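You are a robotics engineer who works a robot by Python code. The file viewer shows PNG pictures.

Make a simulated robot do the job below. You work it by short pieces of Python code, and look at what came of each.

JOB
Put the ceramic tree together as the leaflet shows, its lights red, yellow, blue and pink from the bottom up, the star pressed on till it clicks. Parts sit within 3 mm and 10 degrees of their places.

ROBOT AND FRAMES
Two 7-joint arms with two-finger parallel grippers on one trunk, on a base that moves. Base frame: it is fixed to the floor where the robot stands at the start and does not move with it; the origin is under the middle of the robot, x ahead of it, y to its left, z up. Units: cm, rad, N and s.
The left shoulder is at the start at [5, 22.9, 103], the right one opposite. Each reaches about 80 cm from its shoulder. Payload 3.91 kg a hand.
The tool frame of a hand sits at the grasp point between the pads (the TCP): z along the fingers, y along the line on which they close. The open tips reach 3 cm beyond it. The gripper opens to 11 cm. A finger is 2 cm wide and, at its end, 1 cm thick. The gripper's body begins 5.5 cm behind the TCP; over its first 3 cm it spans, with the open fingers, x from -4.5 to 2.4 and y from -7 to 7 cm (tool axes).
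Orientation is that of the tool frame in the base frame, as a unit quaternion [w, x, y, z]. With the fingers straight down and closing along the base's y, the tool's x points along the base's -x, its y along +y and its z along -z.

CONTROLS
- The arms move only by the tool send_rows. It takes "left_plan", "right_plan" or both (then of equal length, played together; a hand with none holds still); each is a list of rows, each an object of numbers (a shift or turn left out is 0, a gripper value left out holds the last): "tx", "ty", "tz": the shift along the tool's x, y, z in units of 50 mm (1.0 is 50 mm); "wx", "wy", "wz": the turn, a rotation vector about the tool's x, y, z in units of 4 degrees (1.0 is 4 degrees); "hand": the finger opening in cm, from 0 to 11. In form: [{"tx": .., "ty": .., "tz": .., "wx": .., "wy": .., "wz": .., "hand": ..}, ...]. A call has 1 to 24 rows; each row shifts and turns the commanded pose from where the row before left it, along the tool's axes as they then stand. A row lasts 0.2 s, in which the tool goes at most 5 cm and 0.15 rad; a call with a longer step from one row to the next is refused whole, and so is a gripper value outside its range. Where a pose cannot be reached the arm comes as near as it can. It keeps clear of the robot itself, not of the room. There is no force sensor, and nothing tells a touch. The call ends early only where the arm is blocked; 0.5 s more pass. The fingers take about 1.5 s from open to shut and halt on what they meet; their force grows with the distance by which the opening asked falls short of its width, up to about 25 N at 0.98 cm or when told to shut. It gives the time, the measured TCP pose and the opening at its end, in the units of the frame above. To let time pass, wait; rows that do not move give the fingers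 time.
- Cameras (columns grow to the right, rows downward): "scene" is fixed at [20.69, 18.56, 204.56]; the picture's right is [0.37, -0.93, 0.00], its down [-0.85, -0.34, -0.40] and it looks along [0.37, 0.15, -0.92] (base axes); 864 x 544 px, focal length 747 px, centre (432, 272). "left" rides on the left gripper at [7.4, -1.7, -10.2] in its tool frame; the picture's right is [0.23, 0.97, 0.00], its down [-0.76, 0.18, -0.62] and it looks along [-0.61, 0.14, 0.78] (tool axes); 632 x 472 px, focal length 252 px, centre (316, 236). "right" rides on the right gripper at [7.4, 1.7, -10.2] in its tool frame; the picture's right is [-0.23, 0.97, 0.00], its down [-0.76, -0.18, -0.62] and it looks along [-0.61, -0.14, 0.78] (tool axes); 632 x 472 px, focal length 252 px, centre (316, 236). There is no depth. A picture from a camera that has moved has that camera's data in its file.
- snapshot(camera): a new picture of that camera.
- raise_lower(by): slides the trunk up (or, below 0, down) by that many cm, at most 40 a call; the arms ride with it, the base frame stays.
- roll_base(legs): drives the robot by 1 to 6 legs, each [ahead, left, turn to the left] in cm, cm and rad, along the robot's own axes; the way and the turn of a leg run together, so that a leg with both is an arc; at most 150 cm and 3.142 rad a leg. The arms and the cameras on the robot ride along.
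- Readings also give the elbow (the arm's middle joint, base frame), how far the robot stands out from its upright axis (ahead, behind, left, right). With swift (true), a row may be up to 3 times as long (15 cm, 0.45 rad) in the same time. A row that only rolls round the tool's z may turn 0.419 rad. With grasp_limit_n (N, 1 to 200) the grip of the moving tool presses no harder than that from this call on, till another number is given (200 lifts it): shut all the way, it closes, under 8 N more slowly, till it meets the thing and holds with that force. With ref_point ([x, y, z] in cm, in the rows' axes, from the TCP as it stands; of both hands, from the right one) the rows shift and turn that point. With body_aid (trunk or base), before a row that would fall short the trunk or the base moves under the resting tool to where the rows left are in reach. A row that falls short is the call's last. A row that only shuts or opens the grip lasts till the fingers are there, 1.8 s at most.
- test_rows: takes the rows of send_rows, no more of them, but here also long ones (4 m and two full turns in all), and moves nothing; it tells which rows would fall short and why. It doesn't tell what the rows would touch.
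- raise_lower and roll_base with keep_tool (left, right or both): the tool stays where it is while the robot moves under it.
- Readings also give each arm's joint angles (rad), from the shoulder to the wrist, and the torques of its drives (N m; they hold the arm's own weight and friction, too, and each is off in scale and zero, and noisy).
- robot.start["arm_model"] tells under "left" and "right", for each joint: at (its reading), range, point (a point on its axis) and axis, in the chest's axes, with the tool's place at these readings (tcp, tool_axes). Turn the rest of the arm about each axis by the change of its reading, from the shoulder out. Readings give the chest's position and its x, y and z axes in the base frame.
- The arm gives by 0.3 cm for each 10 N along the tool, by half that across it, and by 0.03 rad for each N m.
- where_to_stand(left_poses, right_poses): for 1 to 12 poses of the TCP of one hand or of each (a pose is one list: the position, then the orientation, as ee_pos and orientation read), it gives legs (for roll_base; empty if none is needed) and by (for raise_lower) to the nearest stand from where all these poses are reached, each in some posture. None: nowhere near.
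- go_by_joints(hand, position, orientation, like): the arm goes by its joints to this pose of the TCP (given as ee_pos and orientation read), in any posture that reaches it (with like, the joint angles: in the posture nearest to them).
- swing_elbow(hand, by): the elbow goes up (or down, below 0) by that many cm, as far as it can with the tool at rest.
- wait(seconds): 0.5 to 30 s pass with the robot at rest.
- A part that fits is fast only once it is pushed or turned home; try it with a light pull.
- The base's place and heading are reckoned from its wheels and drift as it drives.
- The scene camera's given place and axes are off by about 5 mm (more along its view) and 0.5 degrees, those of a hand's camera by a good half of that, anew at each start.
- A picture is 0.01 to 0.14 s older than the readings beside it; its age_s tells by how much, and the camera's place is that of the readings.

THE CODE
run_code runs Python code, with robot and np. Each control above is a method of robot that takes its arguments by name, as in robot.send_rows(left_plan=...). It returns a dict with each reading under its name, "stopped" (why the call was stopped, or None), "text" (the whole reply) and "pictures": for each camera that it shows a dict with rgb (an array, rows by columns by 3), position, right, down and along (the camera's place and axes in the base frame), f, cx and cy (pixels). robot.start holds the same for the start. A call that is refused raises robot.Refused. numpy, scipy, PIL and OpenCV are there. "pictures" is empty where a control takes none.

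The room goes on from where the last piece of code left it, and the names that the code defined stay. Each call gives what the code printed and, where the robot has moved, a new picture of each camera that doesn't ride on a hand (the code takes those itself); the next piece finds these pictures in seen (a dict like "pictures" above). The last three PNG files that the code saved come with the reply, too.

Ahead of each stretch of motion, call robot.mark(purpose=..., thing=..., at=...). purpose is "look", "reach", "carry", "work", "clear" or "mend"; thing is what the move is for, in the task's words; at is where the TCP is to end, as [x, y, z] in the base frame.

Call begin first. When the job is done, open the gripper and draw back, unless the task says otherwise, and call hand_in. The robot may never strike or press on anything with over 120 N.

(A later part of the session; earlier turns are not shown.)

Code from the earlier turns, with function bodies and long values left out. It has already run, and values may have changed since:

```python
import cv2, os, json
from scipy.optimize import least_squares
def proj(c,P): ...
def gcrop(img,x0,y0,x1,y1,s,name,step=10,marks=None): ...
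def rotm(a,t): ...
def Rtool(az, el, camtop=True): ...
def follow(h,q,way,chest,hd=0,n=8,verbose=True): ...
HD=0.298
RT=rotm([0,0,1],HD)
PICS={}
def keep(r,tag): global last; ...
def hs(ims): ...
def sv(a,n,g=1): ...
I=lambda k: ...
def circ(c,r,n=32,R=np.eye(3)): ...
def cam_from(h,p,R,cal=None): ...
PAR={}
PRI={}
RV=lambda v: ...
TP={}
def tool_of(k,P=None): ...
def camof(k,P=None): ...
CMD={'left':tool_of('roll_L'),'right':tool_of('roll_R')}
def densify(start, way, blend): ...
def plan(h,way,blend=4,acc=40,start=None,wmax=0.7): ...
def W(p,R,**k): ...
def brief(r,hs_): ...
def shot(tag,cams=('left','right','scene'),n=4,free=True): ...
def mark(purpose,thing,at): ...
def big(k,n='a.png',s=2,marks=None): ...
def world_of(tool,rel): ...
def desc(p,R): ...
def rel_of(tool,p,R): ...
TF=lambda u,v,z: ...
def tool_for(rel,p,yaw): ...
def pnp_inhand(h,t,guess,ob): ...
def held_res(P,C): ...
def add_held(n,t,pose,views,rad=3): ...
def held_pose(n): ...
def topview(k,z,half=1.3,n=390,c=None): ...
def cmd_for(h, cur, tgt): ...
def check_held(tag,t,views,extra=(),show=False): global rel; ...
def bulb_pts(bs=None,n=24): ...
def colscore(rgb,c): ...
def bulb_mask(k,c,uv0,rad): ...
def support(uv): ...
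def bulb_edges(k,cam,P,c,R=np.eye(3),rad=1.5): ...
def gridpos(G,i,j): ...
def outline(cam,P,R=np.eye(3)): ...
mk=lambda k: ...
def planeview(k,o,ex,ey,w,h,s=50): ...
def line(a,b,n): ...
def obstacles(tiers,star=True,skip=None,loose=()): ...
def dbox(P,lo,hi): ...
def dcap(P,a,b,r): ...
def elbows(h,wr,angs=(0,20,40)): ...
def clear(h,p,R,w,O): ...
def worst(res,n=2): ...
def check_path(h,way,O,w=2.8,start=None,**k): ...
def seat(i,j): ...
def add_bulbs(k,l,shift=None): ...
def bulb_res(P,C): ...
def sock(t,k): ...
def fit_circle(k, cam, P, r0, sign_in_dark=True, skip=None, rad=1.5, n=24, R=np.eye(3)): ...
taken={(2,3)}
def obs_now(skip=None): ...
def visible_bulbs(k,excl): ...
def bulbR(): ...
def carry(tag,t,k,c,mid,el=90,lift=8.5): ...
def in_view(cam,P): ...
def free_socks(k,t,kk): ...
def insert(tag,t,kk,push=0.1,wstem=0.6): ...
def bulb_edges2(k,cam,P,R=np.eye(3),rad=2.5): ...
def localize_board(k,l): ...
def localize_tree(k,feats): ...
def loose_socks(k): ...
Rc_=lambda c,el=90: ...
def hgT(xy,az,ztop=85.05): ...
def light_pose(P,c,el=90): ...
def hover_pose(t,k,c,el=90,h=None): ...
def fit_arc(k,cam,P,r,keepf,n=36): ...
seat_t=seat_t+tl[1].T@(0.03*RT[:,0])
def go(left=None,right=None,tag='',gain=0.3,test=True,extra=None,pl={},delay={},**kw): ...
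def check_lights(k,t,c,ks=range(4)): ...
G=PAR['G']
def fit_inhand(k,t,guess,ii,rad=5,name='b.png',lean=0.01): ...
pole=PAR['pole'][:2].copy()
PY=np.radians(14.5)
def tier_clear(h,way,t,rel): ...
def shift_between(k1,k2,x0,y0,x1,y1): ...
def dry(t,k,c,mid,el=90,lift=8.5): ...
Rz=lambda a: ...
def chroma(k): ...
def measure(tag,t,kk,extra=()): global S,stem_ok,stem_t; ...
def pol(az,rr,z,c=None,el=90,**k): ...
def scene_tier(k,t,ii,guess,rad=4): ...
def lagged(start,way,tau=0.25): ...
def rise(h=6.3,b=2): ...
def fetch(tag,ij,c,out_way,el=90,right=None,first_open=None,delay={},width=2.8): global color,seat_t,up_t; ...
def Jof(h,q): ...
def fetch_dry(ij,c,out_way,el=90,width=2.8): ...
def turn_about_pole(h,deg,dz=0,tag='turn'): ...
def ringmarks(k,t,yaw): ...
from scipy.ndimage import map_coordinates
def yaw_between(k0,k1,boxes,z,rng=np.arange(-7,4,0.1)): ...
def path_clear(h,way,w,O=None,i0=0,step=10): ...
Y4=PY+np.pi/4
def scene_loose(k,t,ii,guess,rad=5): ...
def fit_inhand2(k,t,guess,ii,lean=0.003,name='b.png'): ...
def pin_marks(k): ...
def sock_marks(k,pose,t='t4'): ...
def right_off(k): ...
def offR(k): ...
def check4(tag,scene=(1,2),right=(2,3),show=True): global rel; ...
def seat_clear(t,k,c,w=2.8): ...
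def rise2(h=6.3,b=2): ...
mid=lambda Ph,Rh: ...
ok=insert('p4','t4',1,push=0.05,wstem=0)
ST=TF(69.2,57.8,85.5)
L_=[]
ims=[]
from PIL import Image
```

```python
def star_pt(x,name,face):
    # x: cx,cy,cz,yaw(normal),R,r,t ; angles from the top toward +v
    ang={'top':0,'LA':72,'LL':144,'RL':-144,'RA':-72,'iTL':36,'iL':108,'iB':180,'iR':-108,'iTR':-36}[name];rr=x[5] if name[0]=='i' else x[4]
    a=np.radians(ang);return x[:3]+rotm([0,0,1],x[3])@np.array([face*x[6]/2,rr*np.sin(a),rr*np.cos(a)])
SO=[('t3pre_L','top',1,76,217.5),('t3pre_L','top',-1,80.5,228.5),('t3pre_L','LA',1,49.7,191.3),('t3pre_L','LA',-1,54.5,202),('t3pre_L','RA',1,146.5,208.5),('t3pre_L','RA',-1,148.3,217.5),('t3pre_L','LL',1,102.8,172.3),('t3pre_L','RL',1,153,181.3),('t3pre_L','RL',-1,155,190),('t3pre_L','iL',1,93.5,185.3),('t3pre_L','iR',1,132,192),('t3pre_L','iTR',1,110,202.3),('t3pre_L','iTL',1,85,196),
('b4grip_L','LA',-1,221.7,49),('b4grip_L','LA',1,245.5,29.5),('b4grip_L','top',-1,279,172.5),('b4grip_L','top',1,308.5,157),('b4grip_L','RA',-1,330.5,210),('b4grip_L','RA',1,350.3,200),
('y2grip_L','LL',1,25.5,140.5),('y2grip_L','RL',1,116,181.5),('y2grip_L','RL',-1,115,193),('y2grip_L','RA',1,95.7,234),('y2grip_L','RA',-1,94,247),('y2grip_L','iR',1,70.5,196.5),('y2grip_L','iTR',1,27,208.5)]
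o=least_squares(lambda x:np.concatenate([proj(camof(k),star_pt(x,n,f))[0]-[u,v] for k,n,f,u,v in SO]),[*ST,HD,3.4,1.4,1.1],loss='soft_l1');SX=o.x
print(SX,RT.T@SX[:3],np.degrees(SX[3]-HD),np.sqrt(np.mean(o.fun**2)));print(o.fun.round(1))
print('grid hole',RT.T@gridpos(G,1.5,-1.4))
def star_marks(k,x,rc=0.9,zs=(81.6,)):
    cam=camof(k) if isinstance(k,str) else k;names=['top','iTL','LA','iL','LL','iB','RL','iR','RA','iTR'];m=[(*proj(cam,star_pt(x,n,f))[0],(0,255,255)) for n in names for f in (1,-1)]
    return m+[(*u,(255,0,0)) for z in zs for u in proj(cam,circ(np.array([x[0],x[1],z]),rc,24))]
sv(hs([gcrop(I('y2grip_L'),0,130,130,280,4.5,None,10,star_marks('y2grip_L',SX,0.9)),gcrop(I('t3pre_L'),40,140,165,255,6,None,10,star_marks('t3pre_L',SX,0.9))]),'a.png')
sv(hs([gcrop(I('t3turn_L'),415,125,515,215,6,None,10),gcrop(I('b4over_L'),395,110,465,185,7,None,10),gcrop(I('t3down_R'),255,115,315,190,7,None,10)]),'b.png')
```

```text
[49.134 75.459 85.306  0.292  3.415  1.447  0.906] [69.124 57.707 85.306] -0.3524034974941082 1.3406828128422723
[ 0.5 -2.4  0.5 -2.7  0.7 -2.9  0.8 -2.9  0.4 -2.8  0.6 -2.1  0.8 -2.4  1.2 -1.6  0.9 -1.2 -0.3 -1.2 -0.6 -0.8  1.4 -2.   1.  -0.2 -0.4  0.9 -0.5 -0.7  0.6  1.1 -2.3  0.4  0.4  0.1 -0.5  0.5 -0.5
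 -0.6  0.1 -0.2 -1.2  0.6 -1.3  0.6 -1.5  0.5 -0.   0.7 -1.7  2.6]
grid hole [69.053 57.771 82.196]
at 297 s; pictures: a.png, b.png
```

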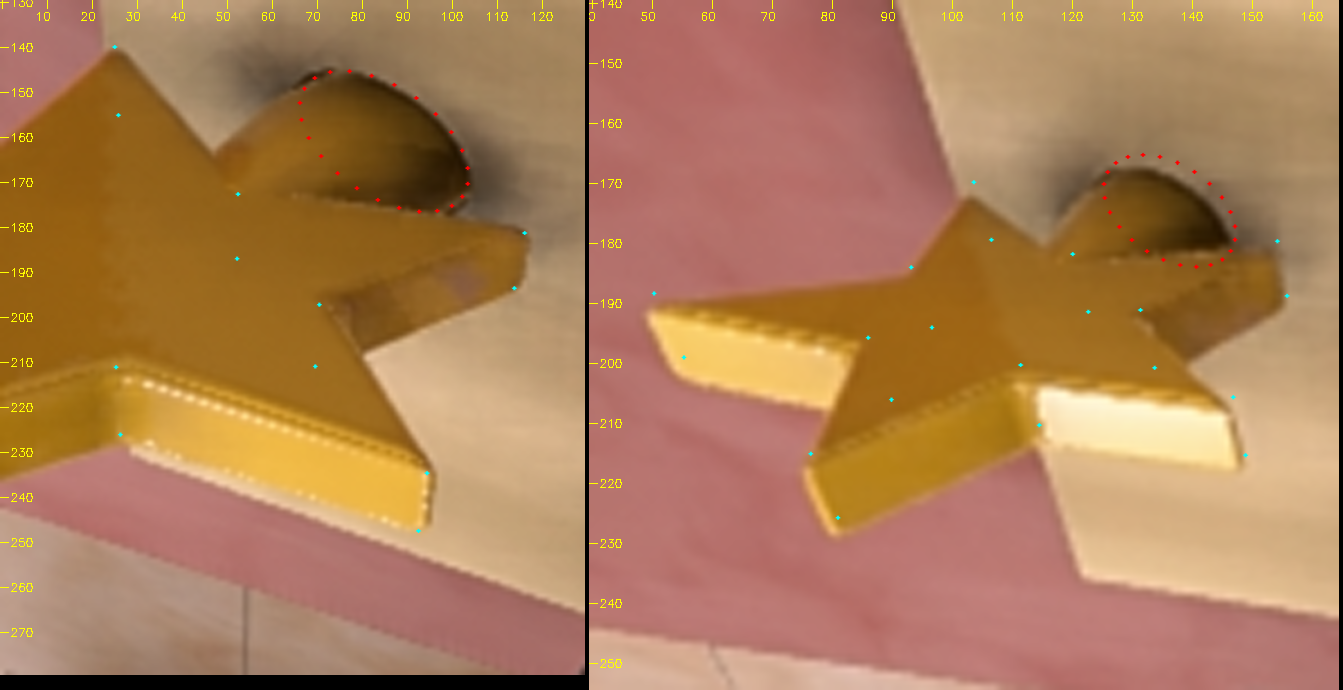

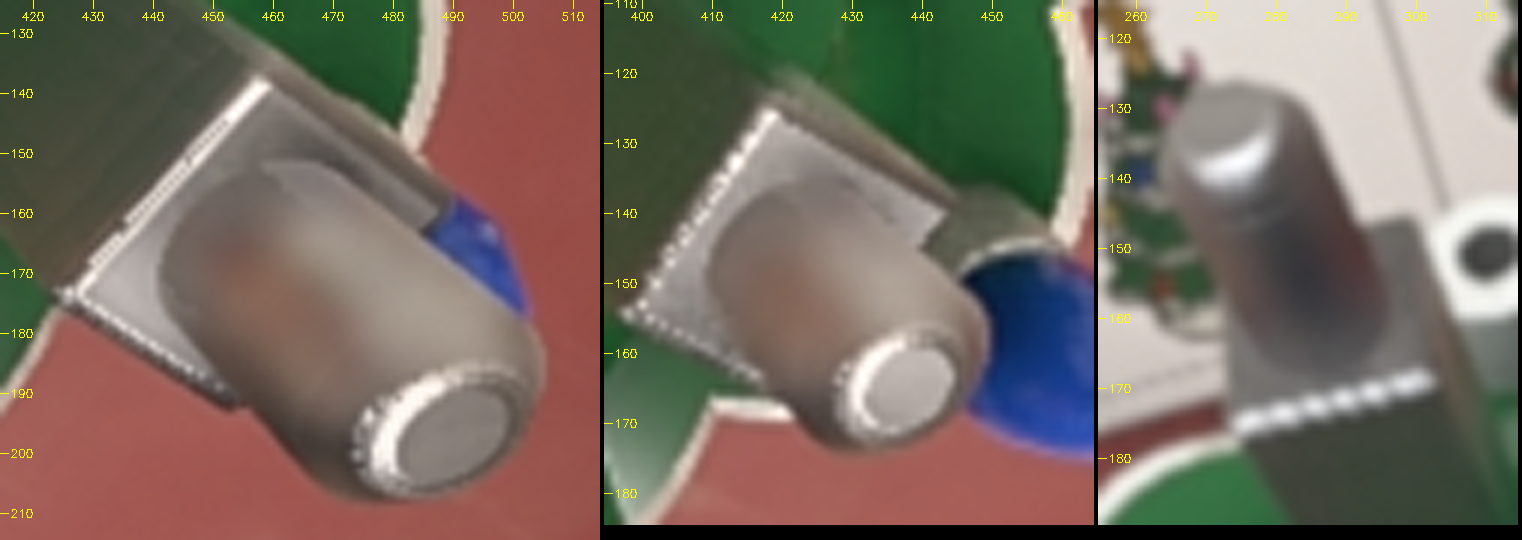

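```python
def corner(i,z,w): a=PY+np.pi/4+i*np.pi/2;return np.array([pole[0]+w/np.sqrt(2)*np.cos(a),pole[1]+w/np.sqrt(2)*np.sin(a),z])
for k in ('t3turn_L','b4over_L','t3down_R','t4down_L','p2over_L','p4over_L'):
    print(k,[proj(camof(k),corner(i,105.35,1.11))[0].round(1) for i in range(4)],proj(camof(k),np.array([*pole,106.6]))[0].round(1))
def pinm(k,zs,zt):
    cam=camof(k);return [(*proj(cam,corner(i,zs,1.11))[0],(255,0,0)) for i in range(4)]+[(*u,(0,255,0)) for z,r in ((zs,0.43),(zt-0.3,0.43),(zt,0.22)) for u in proj(cam,circ(np.array([*pole,z]),r,12))]
ims=[]
for k in ('t4down_L','p2over_L','p4over_L'):
    c=proj(camof(k),np.array([*pole,105.9]))[0];ims.append(gcrop(I(k),int(c[0])-22,int(c[1])-22,int(c[0])+22,int(c[1])+22,11,None,10))
sv(hs(ims),'a.png')
sv(hs([gcrop(I('t4down_L'),280,160,364,244,6,None,10),gcrop(I('p4over_L'),295,70,395,170,6,None,10)]),'b.png')
```

```text
t3turn_L [array([464.6, 130. ]), array([427.8, 169.1]), array([457.4, 189.5]), array([494.9, 154.7])] [487.3 185.9]
b4over_L [array([417.3, 126.2]), array([396.1, 156.5]), array([421.1, 169.7]), array([443.4, 141.5])] [432.7 163.7]
t3down_R [array([271. , 150.1]), array([273. , 174.4]), array([301.7, 167.9]), array([298.6, 143.5])] [274.6 136.2]
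t4down_L [array([313.4, 194.6]), array([309.3, 210.7]), array([327.4, 214.2]), array([332.3, 198.4])] [321.1 216.7]
p2over_L [array([344.9, 107.2]), array([325.7, 120.1]), array([336.4, 138.9]), array([355.1, 127.1])] [342.7 130.9]
p4over_L [array([329.1, 122.7]), array([339.6, 141.4]), array([358.5, 129.8]), array([348.5, 110. ])] [346.3 133.8]
at 297 s; pictures: a.png, b.png
```

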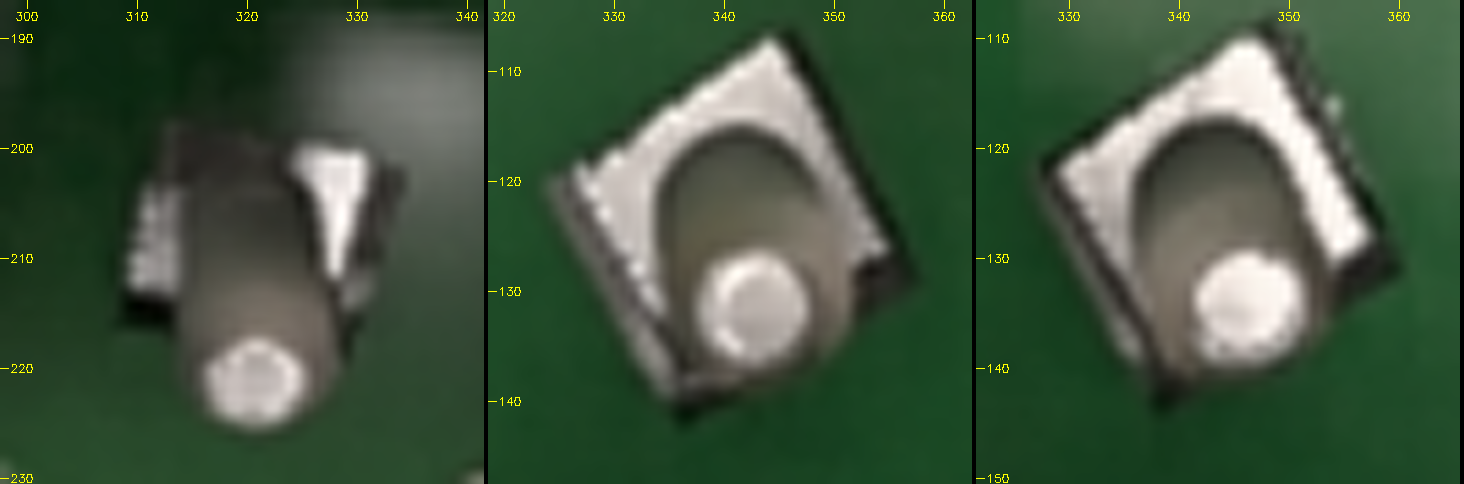

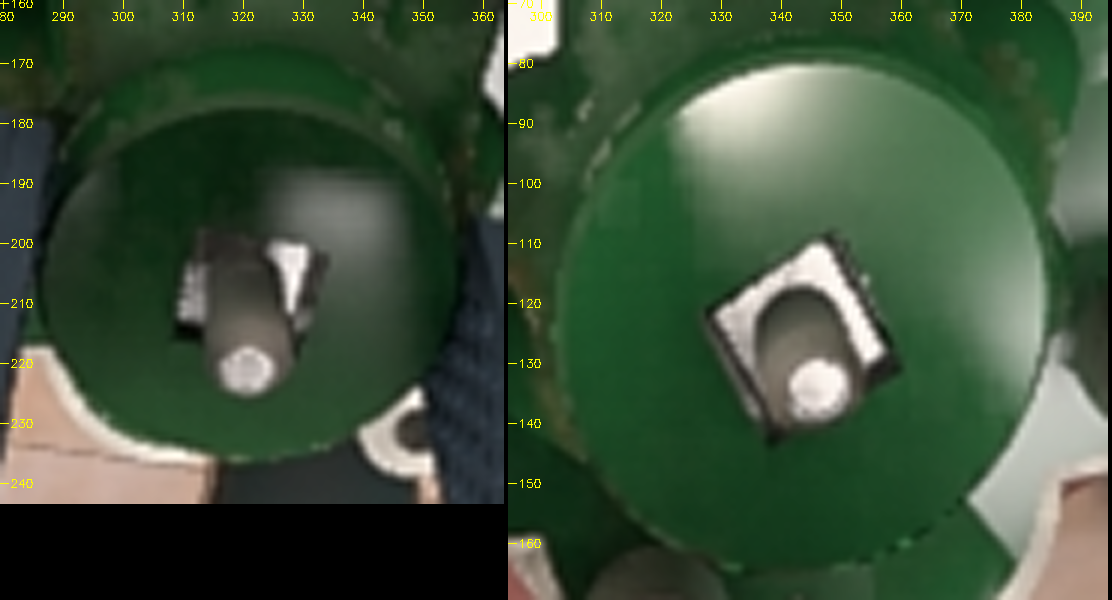

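```python
Rs=Rc_(-90.3,90);Ps=np.array([*TF(69.09,57.74,0)[:2],87.65]);Pps=Ps+[0,0,2.6]
ways=rise2(5.8)+[W(TF(68,19,109.5),Rc_(-60,90),b=6),W(Ps+[0,0,8.5],Rs,b=4),W(Pps,Rs,v=10)]
O=obs_now();O['board bulbs']=(np.vstack([line(seat(i,j)+[0,0,.6],seat(i,j)+[0,0,2.1],4) for i in range(4) for j in range(5) if (i,j) not in taken]),0.7)
path_clear('left',ways,2.8,O,i0=40)
rows=plan('left',ways)[0];print(len(rows),robot.test_rows(left_plan=rows[:24])['text'])
q=follow('left',last['left_joint angles'],[('a',w['p'],w['R']) for w in ways]+[('g',Ps,Rs),('mid',TF(70,15,116),Rs),('over',np.array([*pole,115]),Rs),('down',np.array([*pole,112]),Rs)],np.array(last['chest position']),0.2958)
```

```text
clearance [(0.6, 'star', 'finger', 590), (2.1, 'lights', 'finger', 40), (2.6, 't4', 'finger', 40), (3.0, 'pole', 'finger', 40), (5.4, 'board bulbs', 'finger', 599), (7.2, 't3', 'finger', 40)]
20 every row is in reach
a          err 0.00 margin 0.30 [ 2.29  0.27 -1.74  1.43 -0.89  1.71  0.3 ] elbow [ 42.  47. 123.]
a          err 0.00 margin 0.26 [ 2.33  0.25 -1.75  1.37 -0.86  1.75  0.27] elbow [ 42.  46. 124.]
a          err 0.00 margin 0.23 [ 2.33  0.63 -1.79  1.62 -0.95  1.78 -0.05] elbow [ 36.  56. 121.]
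a          err 0.00 margin 0.12 [ 1.98  1.32 -1.7   1.31 -1.54  1.85 -1.58] elbow [ 22.  65. 107.]
a          err 0.00 margin 0.17 [ 1.73  1.37 -1.58  1.37 -1.57  1.72 -1.57] elbow [ 21.  65. 105.]
g          err 0.00 margin 0.29 [ 1.62  1.38 -1.52  1.39 -1.58  1.67 -1.57] elbow [ 21.  65. 104.]
mid        err 0.00 margin 0.13 [ 2.41  0.4  -1.82  1.29 -0.86  1.88 -0.67] elbow [ 38.  50. 125.]
over       err 0.00 margin 0.14 [ 2.34  0.06 -1.78  1.02 -0.83  1.84 -0.59] elbow [ 44.  40. 125.]
down       err 0.00 margin 0.17 [ 2.3   0.1  -1.77  1.13 -0.87  1.77 -0.54] elbow [ 44.  42. 124.]
at 297 s; pictures: scene
```

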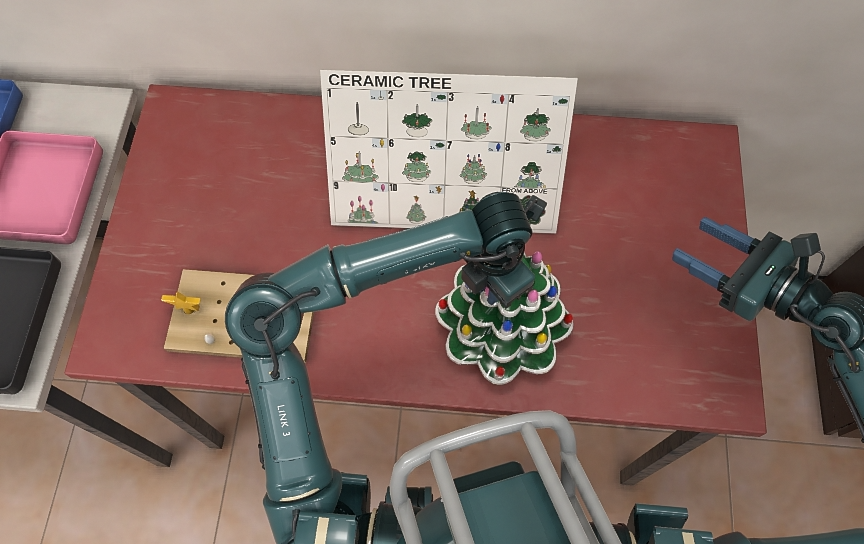

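```python
ways=rise2(5.8)+[W(TF(68,19,109.5),Rc_(-62,90),b=6),W(Ps+[0,0,10.5],Rs,b=4,hand=3.4),W(Pps,Rs,v=10)]
mark('clear','pink light',ways[1]['p']);keep(robot.send_rows(left_plan=[{'hand':2.8}]),'open')
mark('reach','star',Ps);go(left=ways,tag='spre',gain=0.2)
shot('spre')
sv(hs([gcrop(I('spre_S'),430,235,590,390,4,None,20,ringmarks('spre_S','t3',PY)+ringmarks('spre_S','t4',Y4)),gcrop(I('spre_R'),140,130,300,285,4,None,20,ringmarks('spre_R','t4',Y4))]),'b.png')
sv(gcrop(I('spre_L'),255,110,385,250,6,None,10,star_marks('spre_L',SX,0.9)),'a.png')
big('spre_L','c.png')
```

```text
21 rows t=302.1 left pos [49.   75.49 90.22] off [-0.09  0.01 -0.03] rot [-0.003 -0.     0.001] w 3.37 q [ 1.95  1.36 -1.85  1.37 -1.51  1.67 -1.58] elbow [21.11, 64.78, 106.02] chestz 103.52
at 302 s; pictures: scene, b.png, a.png, c.png
```

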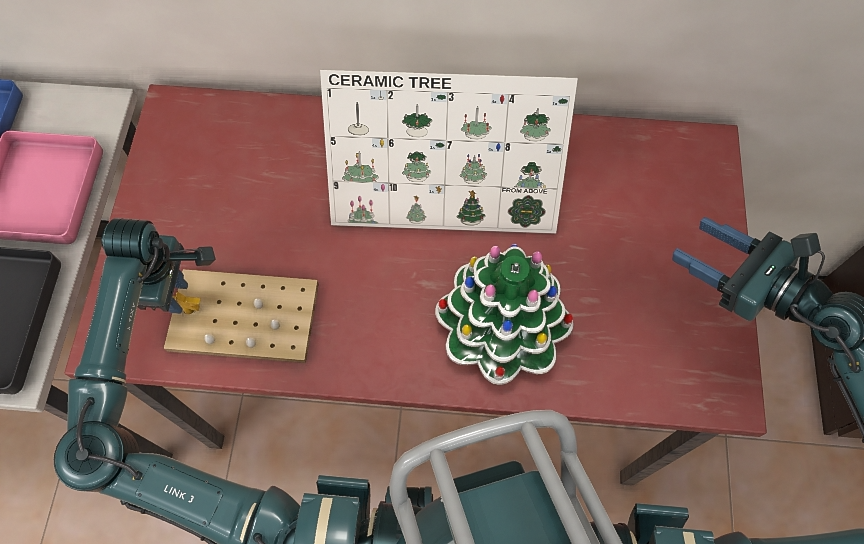

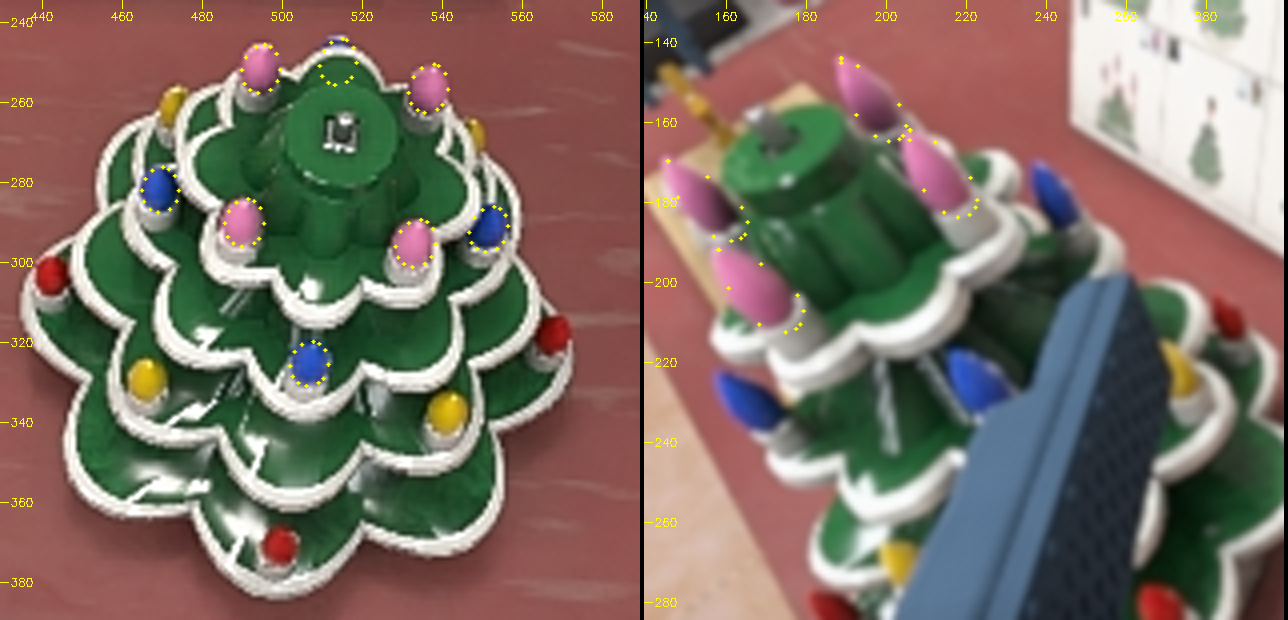

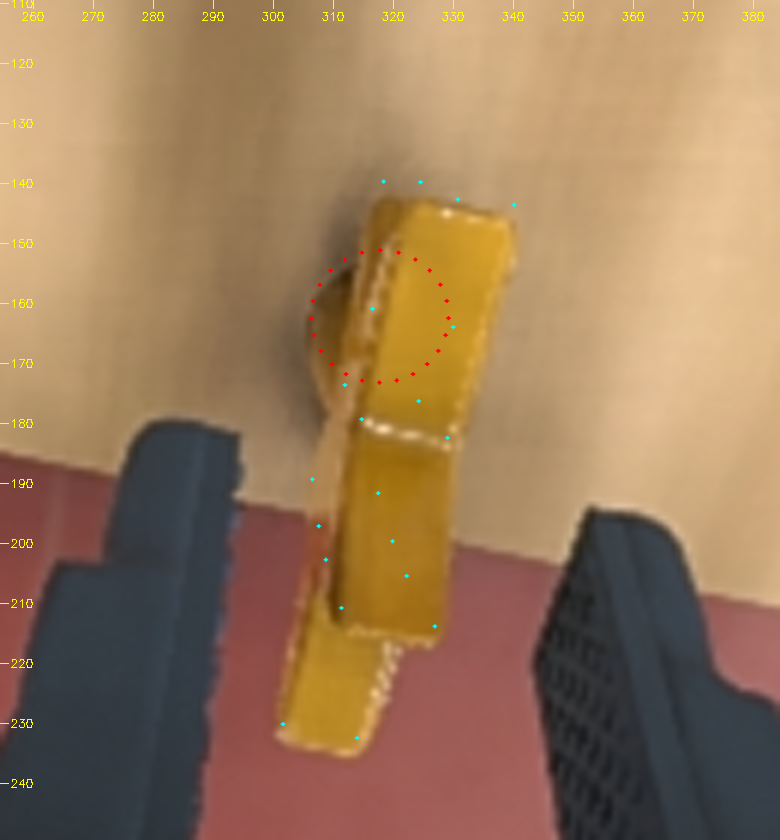

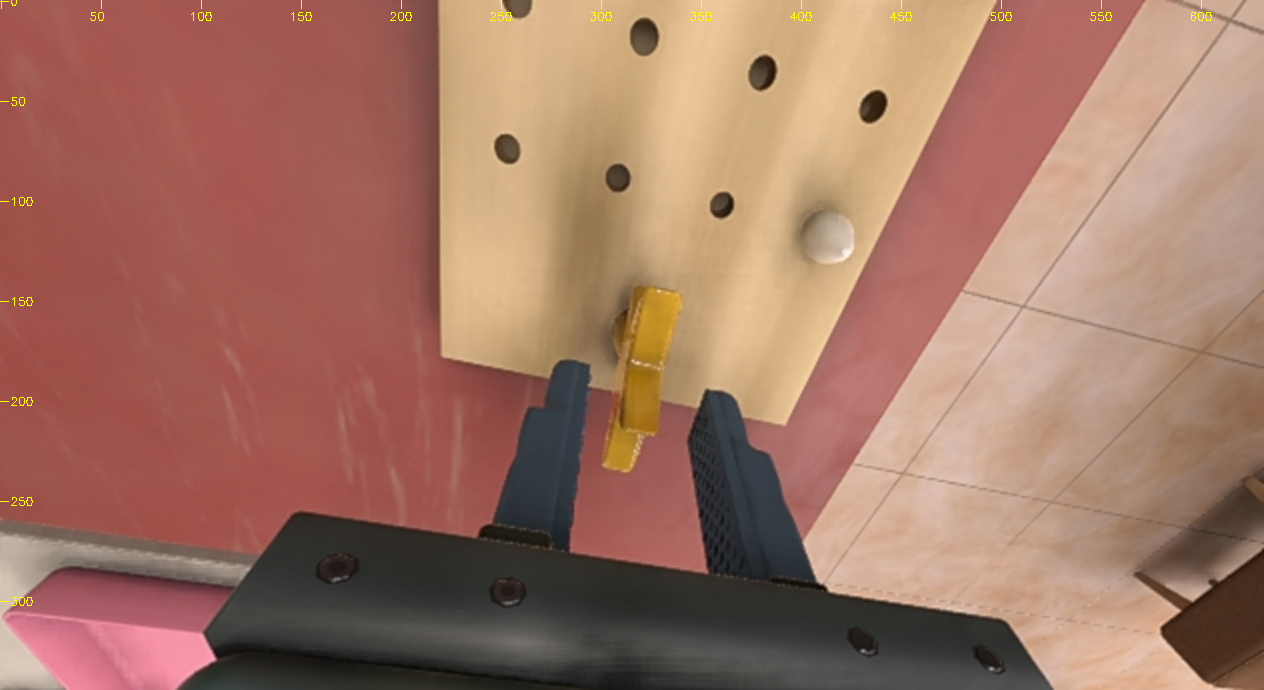

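```python
def localize_holes(k,P_,r0=0.36,sig=(0.15,0.15,0.08)):
    PAR.pop('d_'+k,None);cam=camof(k);ob=[]
    for P in P_:
        Q,rh,e=fit_circle(k,cam,P,r0,rad=3.0);Q,rh,e=fit_circle(k,cam,Q,rh,rad=1.5)
        if abs(rh-r0)<0.05 and e<0.4: ob.append((P,proj(cam,Q)[0]))
    p,R=TP[k]
    f=lambda x:np.concatenate([(proj(cam_from(PICS[k]['cam'],p+x[:3],RV(x[3:])@R),P)[0]-uv)/0.4 for P,uv in ob]+[x[:3]/sig,x[3:]/0.002])
    o=least_squares(f,np.zeros(6),loss='soft_l1',f_scale=2.0);PAR['d_'+k]=o.x;PRI['d_'+k]=(np.zeros(6),np.array([.06]*3+[.002]*3))
    print('fix',o.x,'n',len(ob),'res',o.fun[:-6].round(1));return tool_of(k)
tl=localize_holes('spre_L',[seat(*ij) for ij in [(3,0),(2,0),(1,0),(2,1),(1,1),(0,1)]])
SO2=[s for s in SO if s[0]!='t3pre_L']+[('spre_L','RA',1,323,142.7),('spre_L','RA',-1,340.5,145.7),('spre_L','top',1,310,213.7),('spre_L','top',-1,327.5,217),('spre_L','LA',1,300.5,232.8),('spre_L','LA',-1,314.3,235.3),('spre_L','iTR',1,314,180),('spre_L','iTR',-1,330.5,183.5),('spre_L','RL',1,316.5,142.5)]
o=least_squares(lambda x:np.concatenate([proj(camof(k),star_pt(x,n,f))[0]-[u,v] for k,n,f,u,v in SO2]),SX,loss='soft_l1');SX=o.x
print(SX,RT.T@SX[:3],np.degrees(SX[3]-HD),np.sqrt(np.mean(o.fun**2)));print(o.fun.round(1))
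o2=least_squares(lambda d:np.concatenate([proj(camof(k),star_pt(SX+np.r_[d[0],d[1],0,d[2],0,0,0],n,f))[0]-[u,v] for k,n,f,u,v in SO2 if k=='spre_L']),np.zeros(3));print(o2.x,o2.fun.round(1))
SXh=SX+np.r_[o2.x[0],o2.x[1],0,o2.x[2],0,0,0];print('star in tool',tl[1].T@(SXh[:3]-tl[0]))
```

```text
fix [ 0.027 -0.152 -0.067  0.    -0.     0.   ] n 4 res [ 0.4 -0.2  0.3 -0.2 -0.1  0.2 -0.5 -0.2]
[49.131 75.45  85.255  0.292  3.423  1.408  0.945] [69.118 57.699 85.255] -0.31927032246839304 0.8116404004978218
[-0.5  1.4  0.2 -1.   0.3  1.1 -1.7 -0.2  0.1  0.  -0.1 -0.   0.6 -1.1  1.  -0.8 -0.4  0.5 -0.1 -0.1 -0.4  0.2 -0.1 -0.3 -0.3  1.1  0.4 -0.4 -0.9  0.4  0.3 -0.7 -1.  -0.8  0.3 -0.9 -0.6 -1.  -0.3
  1.6 -2.   1.3  1.  -0.9]
[-0.024 -0.007  0.005] [ 0.6 -0.3 -0.7  0.4  0.7 -0.5 -0.6 -0.7  0.9 -0.7 -0.1 -1.  -0.   1.7 -1.7  1.3  1.2 -0.8]
star in tool [-0.076 -0.125  4.891]
at 302 s; pictures: none, as the robot has not moved
```

```python
CMD['left']=tl;Rs=Rc_(-90.2,90);Ps=SXh[:3]+[0,0,2.3]
go(left=[W(Ps,Rs,v=6)],tag='sgrip',gain=0.2)
r=keep(robot.send_rows(left_plan=[{'hand':0}],grasp_limit_n=200),'sgrip');brief(r,['left'])
shot('sgrip')
tl=localize_holes('sgrip_L',[seat(*ij) for ij in [(3,0),(2,0),(1,0),(2,1),(1,1),(0,1)]])
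print('star in tool',tl[1].T@(SXh[:3]-tl[0]))
sv(gcrop(I('sgrip_L'),270,120,380,280,5.5,None,10,star_marks('sgrip_L',SXh,0.9)),'a.png')
big('sgrip_L','c.png')
```

```text
3 rows t=303.0 left pos [49.02 75.76 87.58] off [-0.09  0.32  0.03] rot [-0.004 -0.002 -0.001] w 3.37 q [ 1.89  1.37 -1.87  1.38 -1.51  1.6  -1.58] elbow [21.03, 64.64, 105.59] chestz 103.52 
t=303.8 left pos [49.02 75.76 87.59] off [-0.07  0.25  0.03] rot [-0.003 -0.002 -0.001] w 1.15 q [ 1.89  1.37 -1.87  1.38 -1.51  1.6  -1.58] elbow [21.03, 64.64, 105.59] chestz 103.52 
fix [ 0.031 -0.193 -0.007 -0.    -0.     0.   ] n 3 res [ 0.3 -0.  -0.1 -0.  -0.  -0.1]
star in tool [ 0.032 -0.052  2.297]
at 304 s; pictures: scene, a.png, c.png
```

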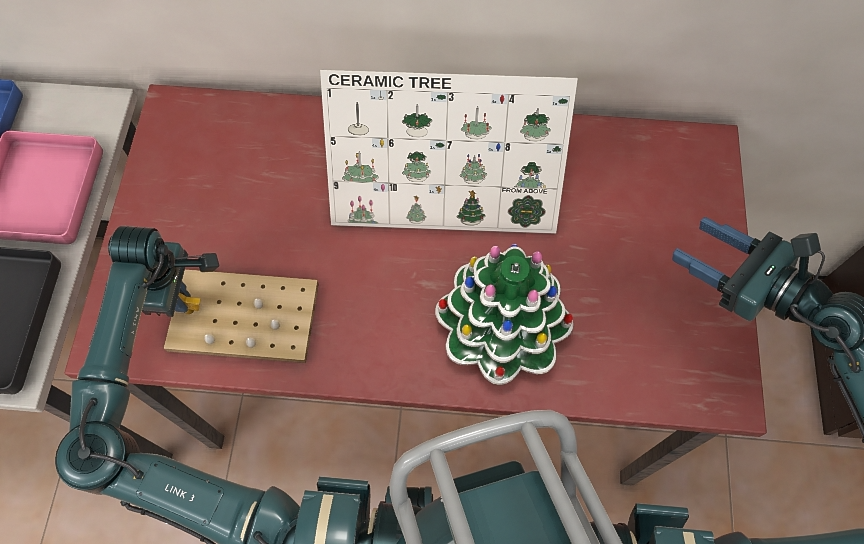

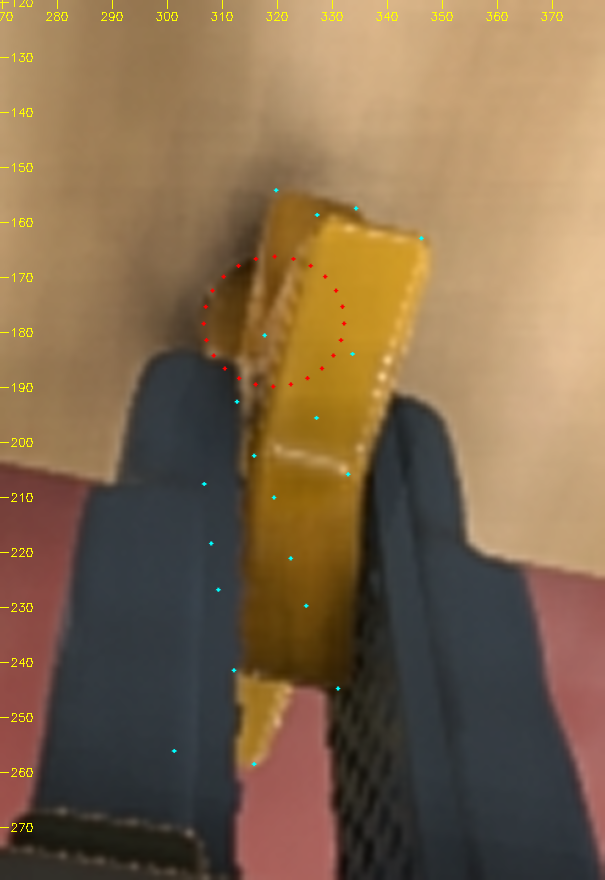

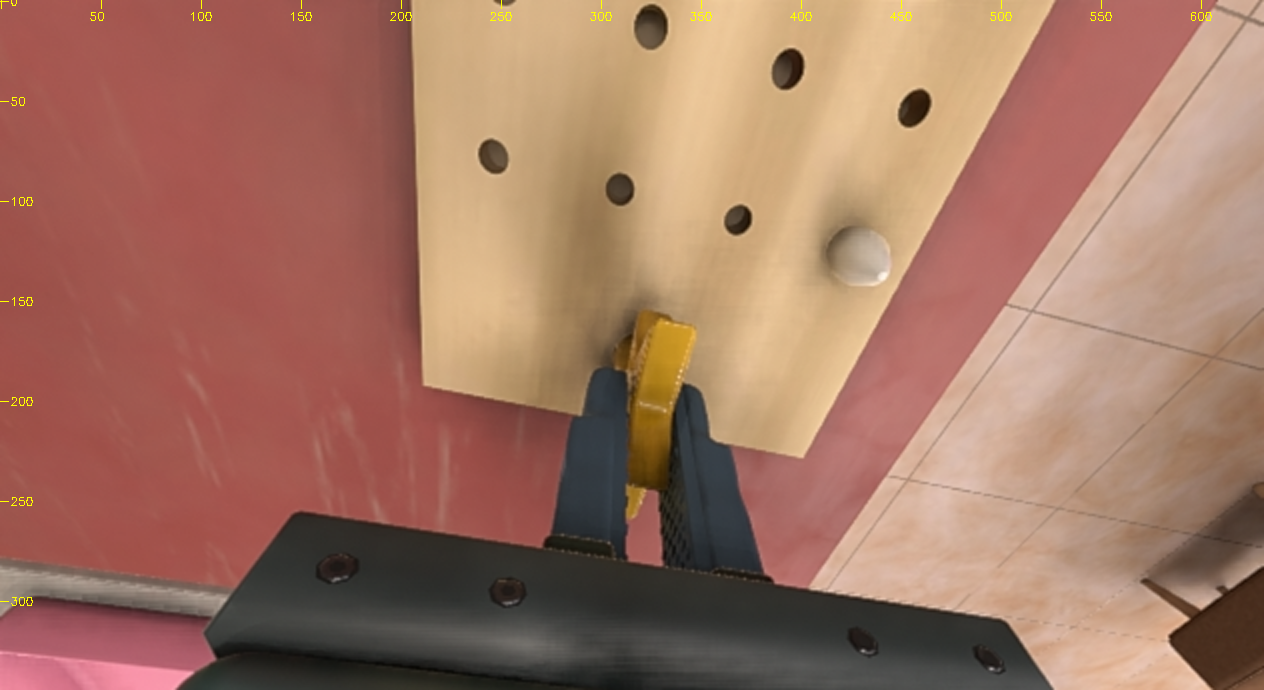

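```python
CMD['left']=tl;p,R=tl;star_on_board=False
sc_t=np.array([0.03,0.0,2.3]);Rt_=Rtool(np.degrees(PY)-90,90)
Ph=np.array([*pole,115.0])-Rt_@np.array([sc_t[0],sc_t[1],0])
way=[W(p+[0,0,2.2],R,v=4,b=0,hand=0),W(p+[0,0,12],R,v=18,b=7),W(TF(70.5,17,117),Rt_,b=8,v=20),W(Ph,Rt_,v=16)]
O=obs_now();path_clear('left',way,1.2,O)
pos,Rr,_=densify(CMD['left'],way,4);E=pos+Rr.apply([0,0,7.6])
print('collar clearance',sorted([(round(float(min(np.linalg.norm(P-e,axis=1).min() for e in E[60::5])-r-0.9),1),n) for n,(P,r) in O.items()])[:4])
rows=plan('left',way,acc=25)[0];t=robot.test_rows(left_plan=rows[:24])['text'];print(len(rows),t)
print([(RT.T@e).round(1) for e in E[::50]])
```

```text
clearance [(4.3, 'pole', 'finger', 599), (6.5, 't4', 'finger', 599), (6.9, 'lights', 'finger', 580), (11.7, 't3', 'finger', 599), (16.8, 't2', 'finger', 599), (22.0, 't1', 'finger', 599)]
collar clearance [(-1.0, 'pole'), (1.3, 't4'), (2.5, 'lights'), (6.4, 't3')]
24 every row is in reach
[array([69. , 57.7, 80. ]), array([69. , 57.7, 85.9]), array([69.1, 56.7, 91.1]), array([69.2, 52.5, 94.2]), array([69.4, 47.1, 96.5]), array([69.6, 41.6, 98.8]), array([ 69.8,  36.2, 101.2]), array([ 70. ,  30.8, 103.5]), array([ 70.2,  25.4, 105.8]), array([ 70.4,  19.9, 107.8]), array([ 70.6,  14.3, 108.7]), array([ 70.8,   8.5, 108.2])]
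at 304 s; pictures: scene
```

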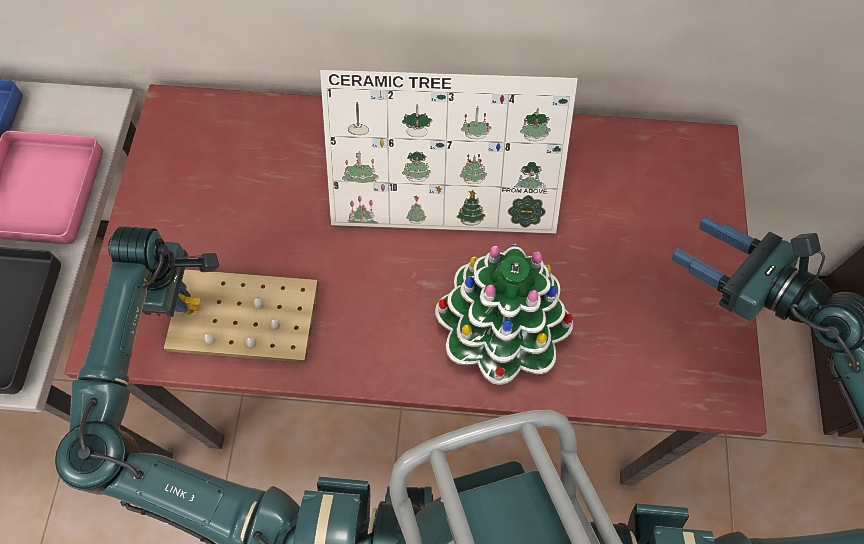

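```python
Ph=Ph+[0,0,0.2]
way=[W(p+[0,0,2.2],R,v=4.5,b=0,hand=0),W(p+[0,0,12],R,v=18,b=7),W(TF(70.5,17,117),Rt_,b=8,v=21),W(Ph,Rt_,v=16)]
print(len(plan('left',way,acc=25)[0]))
mark('carry','star',Ph-[0,0,3]);go(left=way,tag='sover',pl=dict(acc=25))
shot('sover')
big('sover_L','a.png')
sv(hs([gcrop(I('sover_S'),480,220,560,300,7,None,10),gcrop(I('sover_R'),100,80,210,190,6,None,10)]),'b.png')
```

```text
23
23 rows t=308.8 left pos [ 67.09  23.29 115.06] off [ 0.1  -0.19 -0.14] rot [0.006 0.001 0.004] w 1.15 q [ 2.36  0.05 -1.82  1.01 -0.8   1.83 -0.65] elbow [44.06, 39.91, 125.19] chestz 103.3
at 309 s; pictures: scene, a.png, b.png
```

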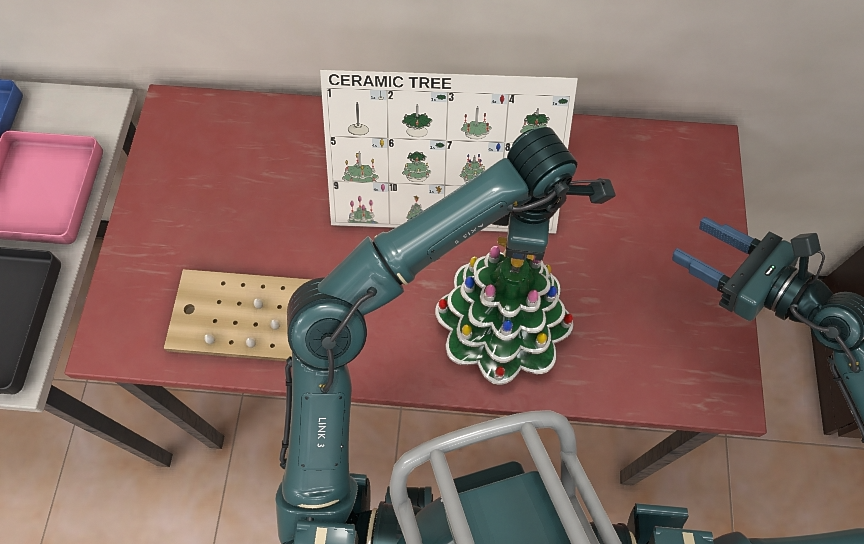

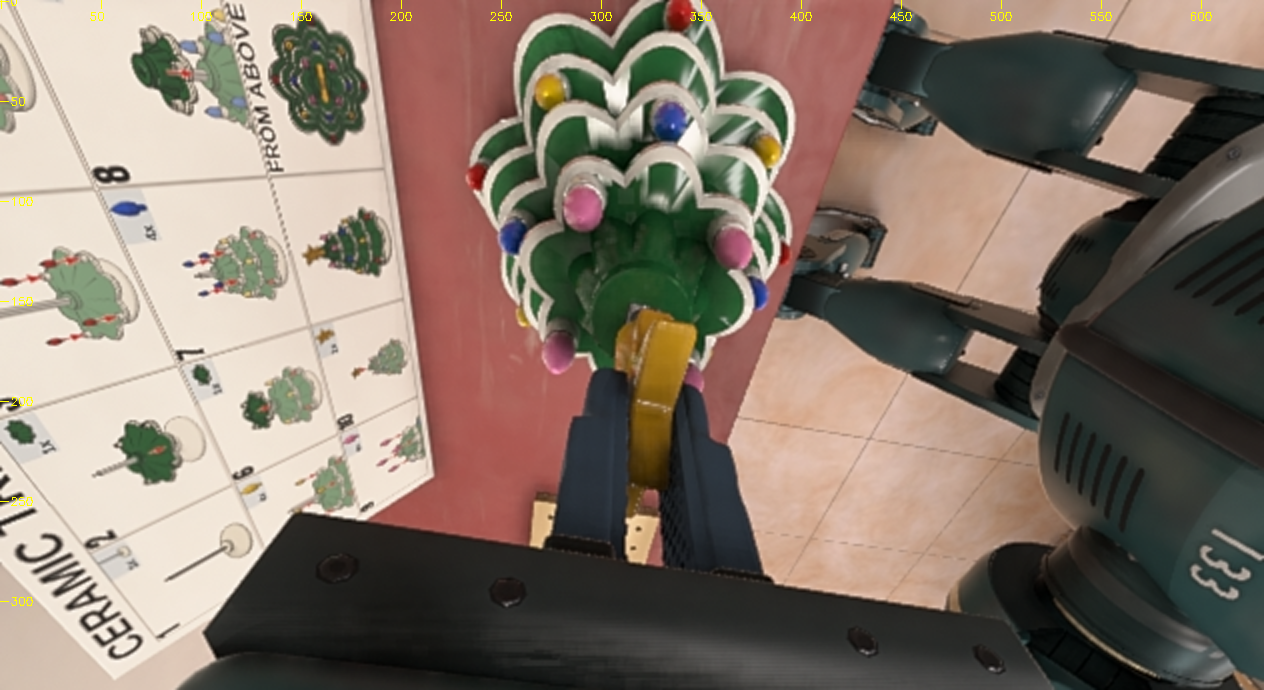

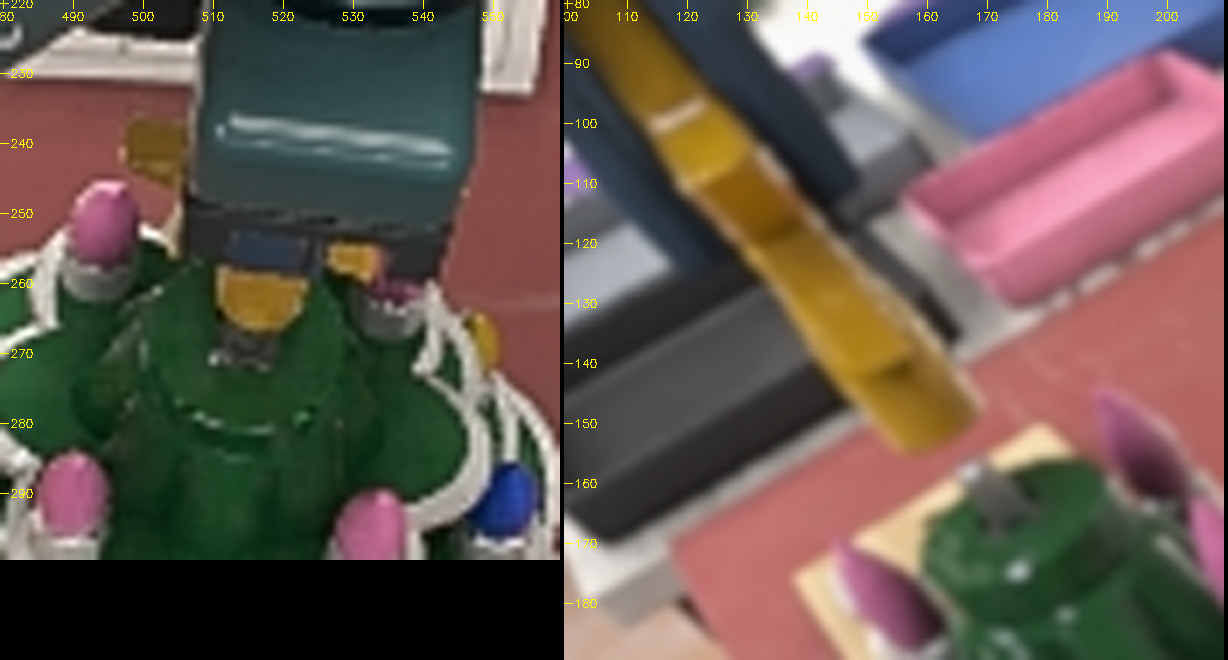

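```python
def cyl_sil(cam,c,r,n=40,side=1.0):
    # silhouette points and outward normals of the lower end of an upright cylinder
    ring=circ(c,r,n);uv=proj(cam,ring);t=np.roll(uv,-1,0)-np.roll(uv,1,0);t/=np.linalg.norm(t,axis=1)[:,None];N=np.stack([t[:,1],-t[:,0]],1);N*=np.sign(((uv-uv.mean(0))*N).sum(1))[:,None]
    up=proj(cam,c+[0,0,1])[0]-proj(cam,c)[0];up/=np.linalg.norm(up);ok=N@up<0.0
    return np.where(ok)[0],uv,N
def yel(k):
    a=I(k).astype(np.float32);return (a[:,:,0]+a[:,:,1])/2-a[:,:,2] if k[-1]=='R' else a[:,:,0]
def edge1(img,u,n,L=2.0):
    s=np.arange(-L-1,L+1.01,0.1);v=map_coordinates(img,[u[1]+s*n[1],u[0]+s*n[0]],order=3);g=-np.gradient(v);g[:10]=0;g[-10:]=0;g=np.clip(g-0.5*g.max(),0,None);return u+n*(g@s)/max(g.sum(),1e-6)
def fit_collar(tag,c0,r0=0.85,use=('S','R'),fixr=None,show=True):
    x=np.r_[c0,r0];oR=offR(tag+'_R');marks={}
    for it in range(3):
        ob=[]
        for s in use:
            k=tag+'_'+s;cam=camof(k);of=oR if s=='R' else np.zeros(2);ii,uv,N=cyl_sil(cam,x[:3],x[3]);img=yel(k)
            E=np.array([edge1(img,uv[i]+of,N[i],2.0 if it==0 else 1.2) for i in ii]);ob.append((cam,ii,E-of,N[ii],0.25 if s=='S' else 0.4));marks[k]=[(*e,(0,255,255)) for e in E]
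        f=lambda x:np.concatenate([((proj(cam,circ(x[:3],x[3],40))[ii]-E)*N).sum(1)/sg for cam,ii,E,N,sg in ob]+[[(x[3]-(fixr or r0))/(0.005 if fixr else 0.1)]])
        o=least_squares(f,x,loss='soft_l1');x=o.x
    print('collar end',x.round(3),'off pole (table)',(RT.T@np.r_[x[:2]-pole,0])[:2].round(3),'rms',np.sqrt(np.mean(o.fun**2)).round(2),'offR',oR.round(2))
    if show:
        ims=[]
        for s in use:
            k=tag+'_'+s;cam=camof(k);of=oR if s=='R' else np.zeros(2);c=proj(cam,np.array([*pole,107.0]))[0].astype(int)
            m=marks[k]+[(*(u+of),(255,0,0)) for z,r in ((106.8,0.2),(106.5,0.39),(105.47,2.1)) for u in proj(cam,circ(np.array([*pole,z]),r,10 if r<1 else 30))]
            ims.append(gcrop(I(k),c[0]-28,c[1]-28,c[0]+28,c[1]+28,11,None,10,m))
        sv(hs(ims),'b.png')
    return x
tl=tool_of('sover_L');c0=tl[0]+tl[1]@np.array([0.03,0,6.9]);print(c0)
xc=fit_collar('sover',c0+[0.1,0.05,0])
print('in tool by reading',tl[1].T@(xc[:3]-tl[0]))
print('slip in hand',shift_between('sgrip_L','sover_L',318,195,336,212))
```

```text
[ 67.023  23.368 108.171]
collar end [ 66.944  23.475 107.88    0.88 ] off pole (table) [-0.047  0.04 ] rms 0.75 offR [-0.34 -0.2 ]
in tool by reading [-0.092  0.049  7.192]
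slip in hand [ 0.24 -0.38]
at 309 s; pictures: b.png
```

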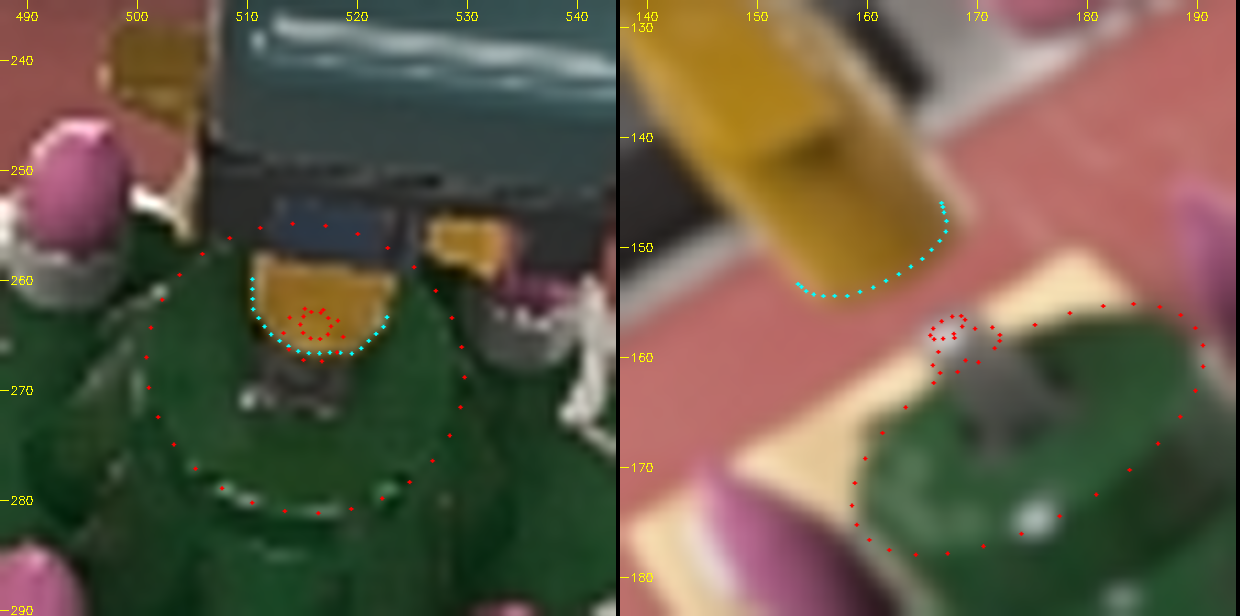

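```python
def yel(k):
    a=I(k).astype(np.float32);return 100*a[:,:,1]/(a[:,:,2]+0.5*a[:,:,0]+10) if k[-1]=='R' else a[:,:,0]
def yel(k):
    a=I(k).astype(np.float32);return (a[:,:,1]-a[:,:,2]).clip(-20,35) if k[-1]=='R' else a[:,:,0]
xc2=fit_collar('sover',xc[:3],0.88)
k='sover_L';cam=camof(k)
m=[(*u,(255,0,0)) for u in proj(cam,circ(np.array([*pole,105.47]),2.1,40))]+ringmarks(k,'t4',np.radians(58.3))+[(*u,(0,255,255)) for u in proj(cam,circ(tl[0]+tl[1]@np.array([0.03,0,7.2]),0.88,30))]+[(*proj(cam,corner(i,105.47,1.24))[0],(255,255,255)) for i in range(4)]
sv(gcrop(I(k),265,80,385,200,8,None,10,m),'a.png')
```

```text
collar end [ 67.002  23.473 107.72    0.882] off pole (table) [0.008 0.021] rms 0.6 offR [-0.34 -0.2 ]
at 309 s; pictures: b.png, a.png
```

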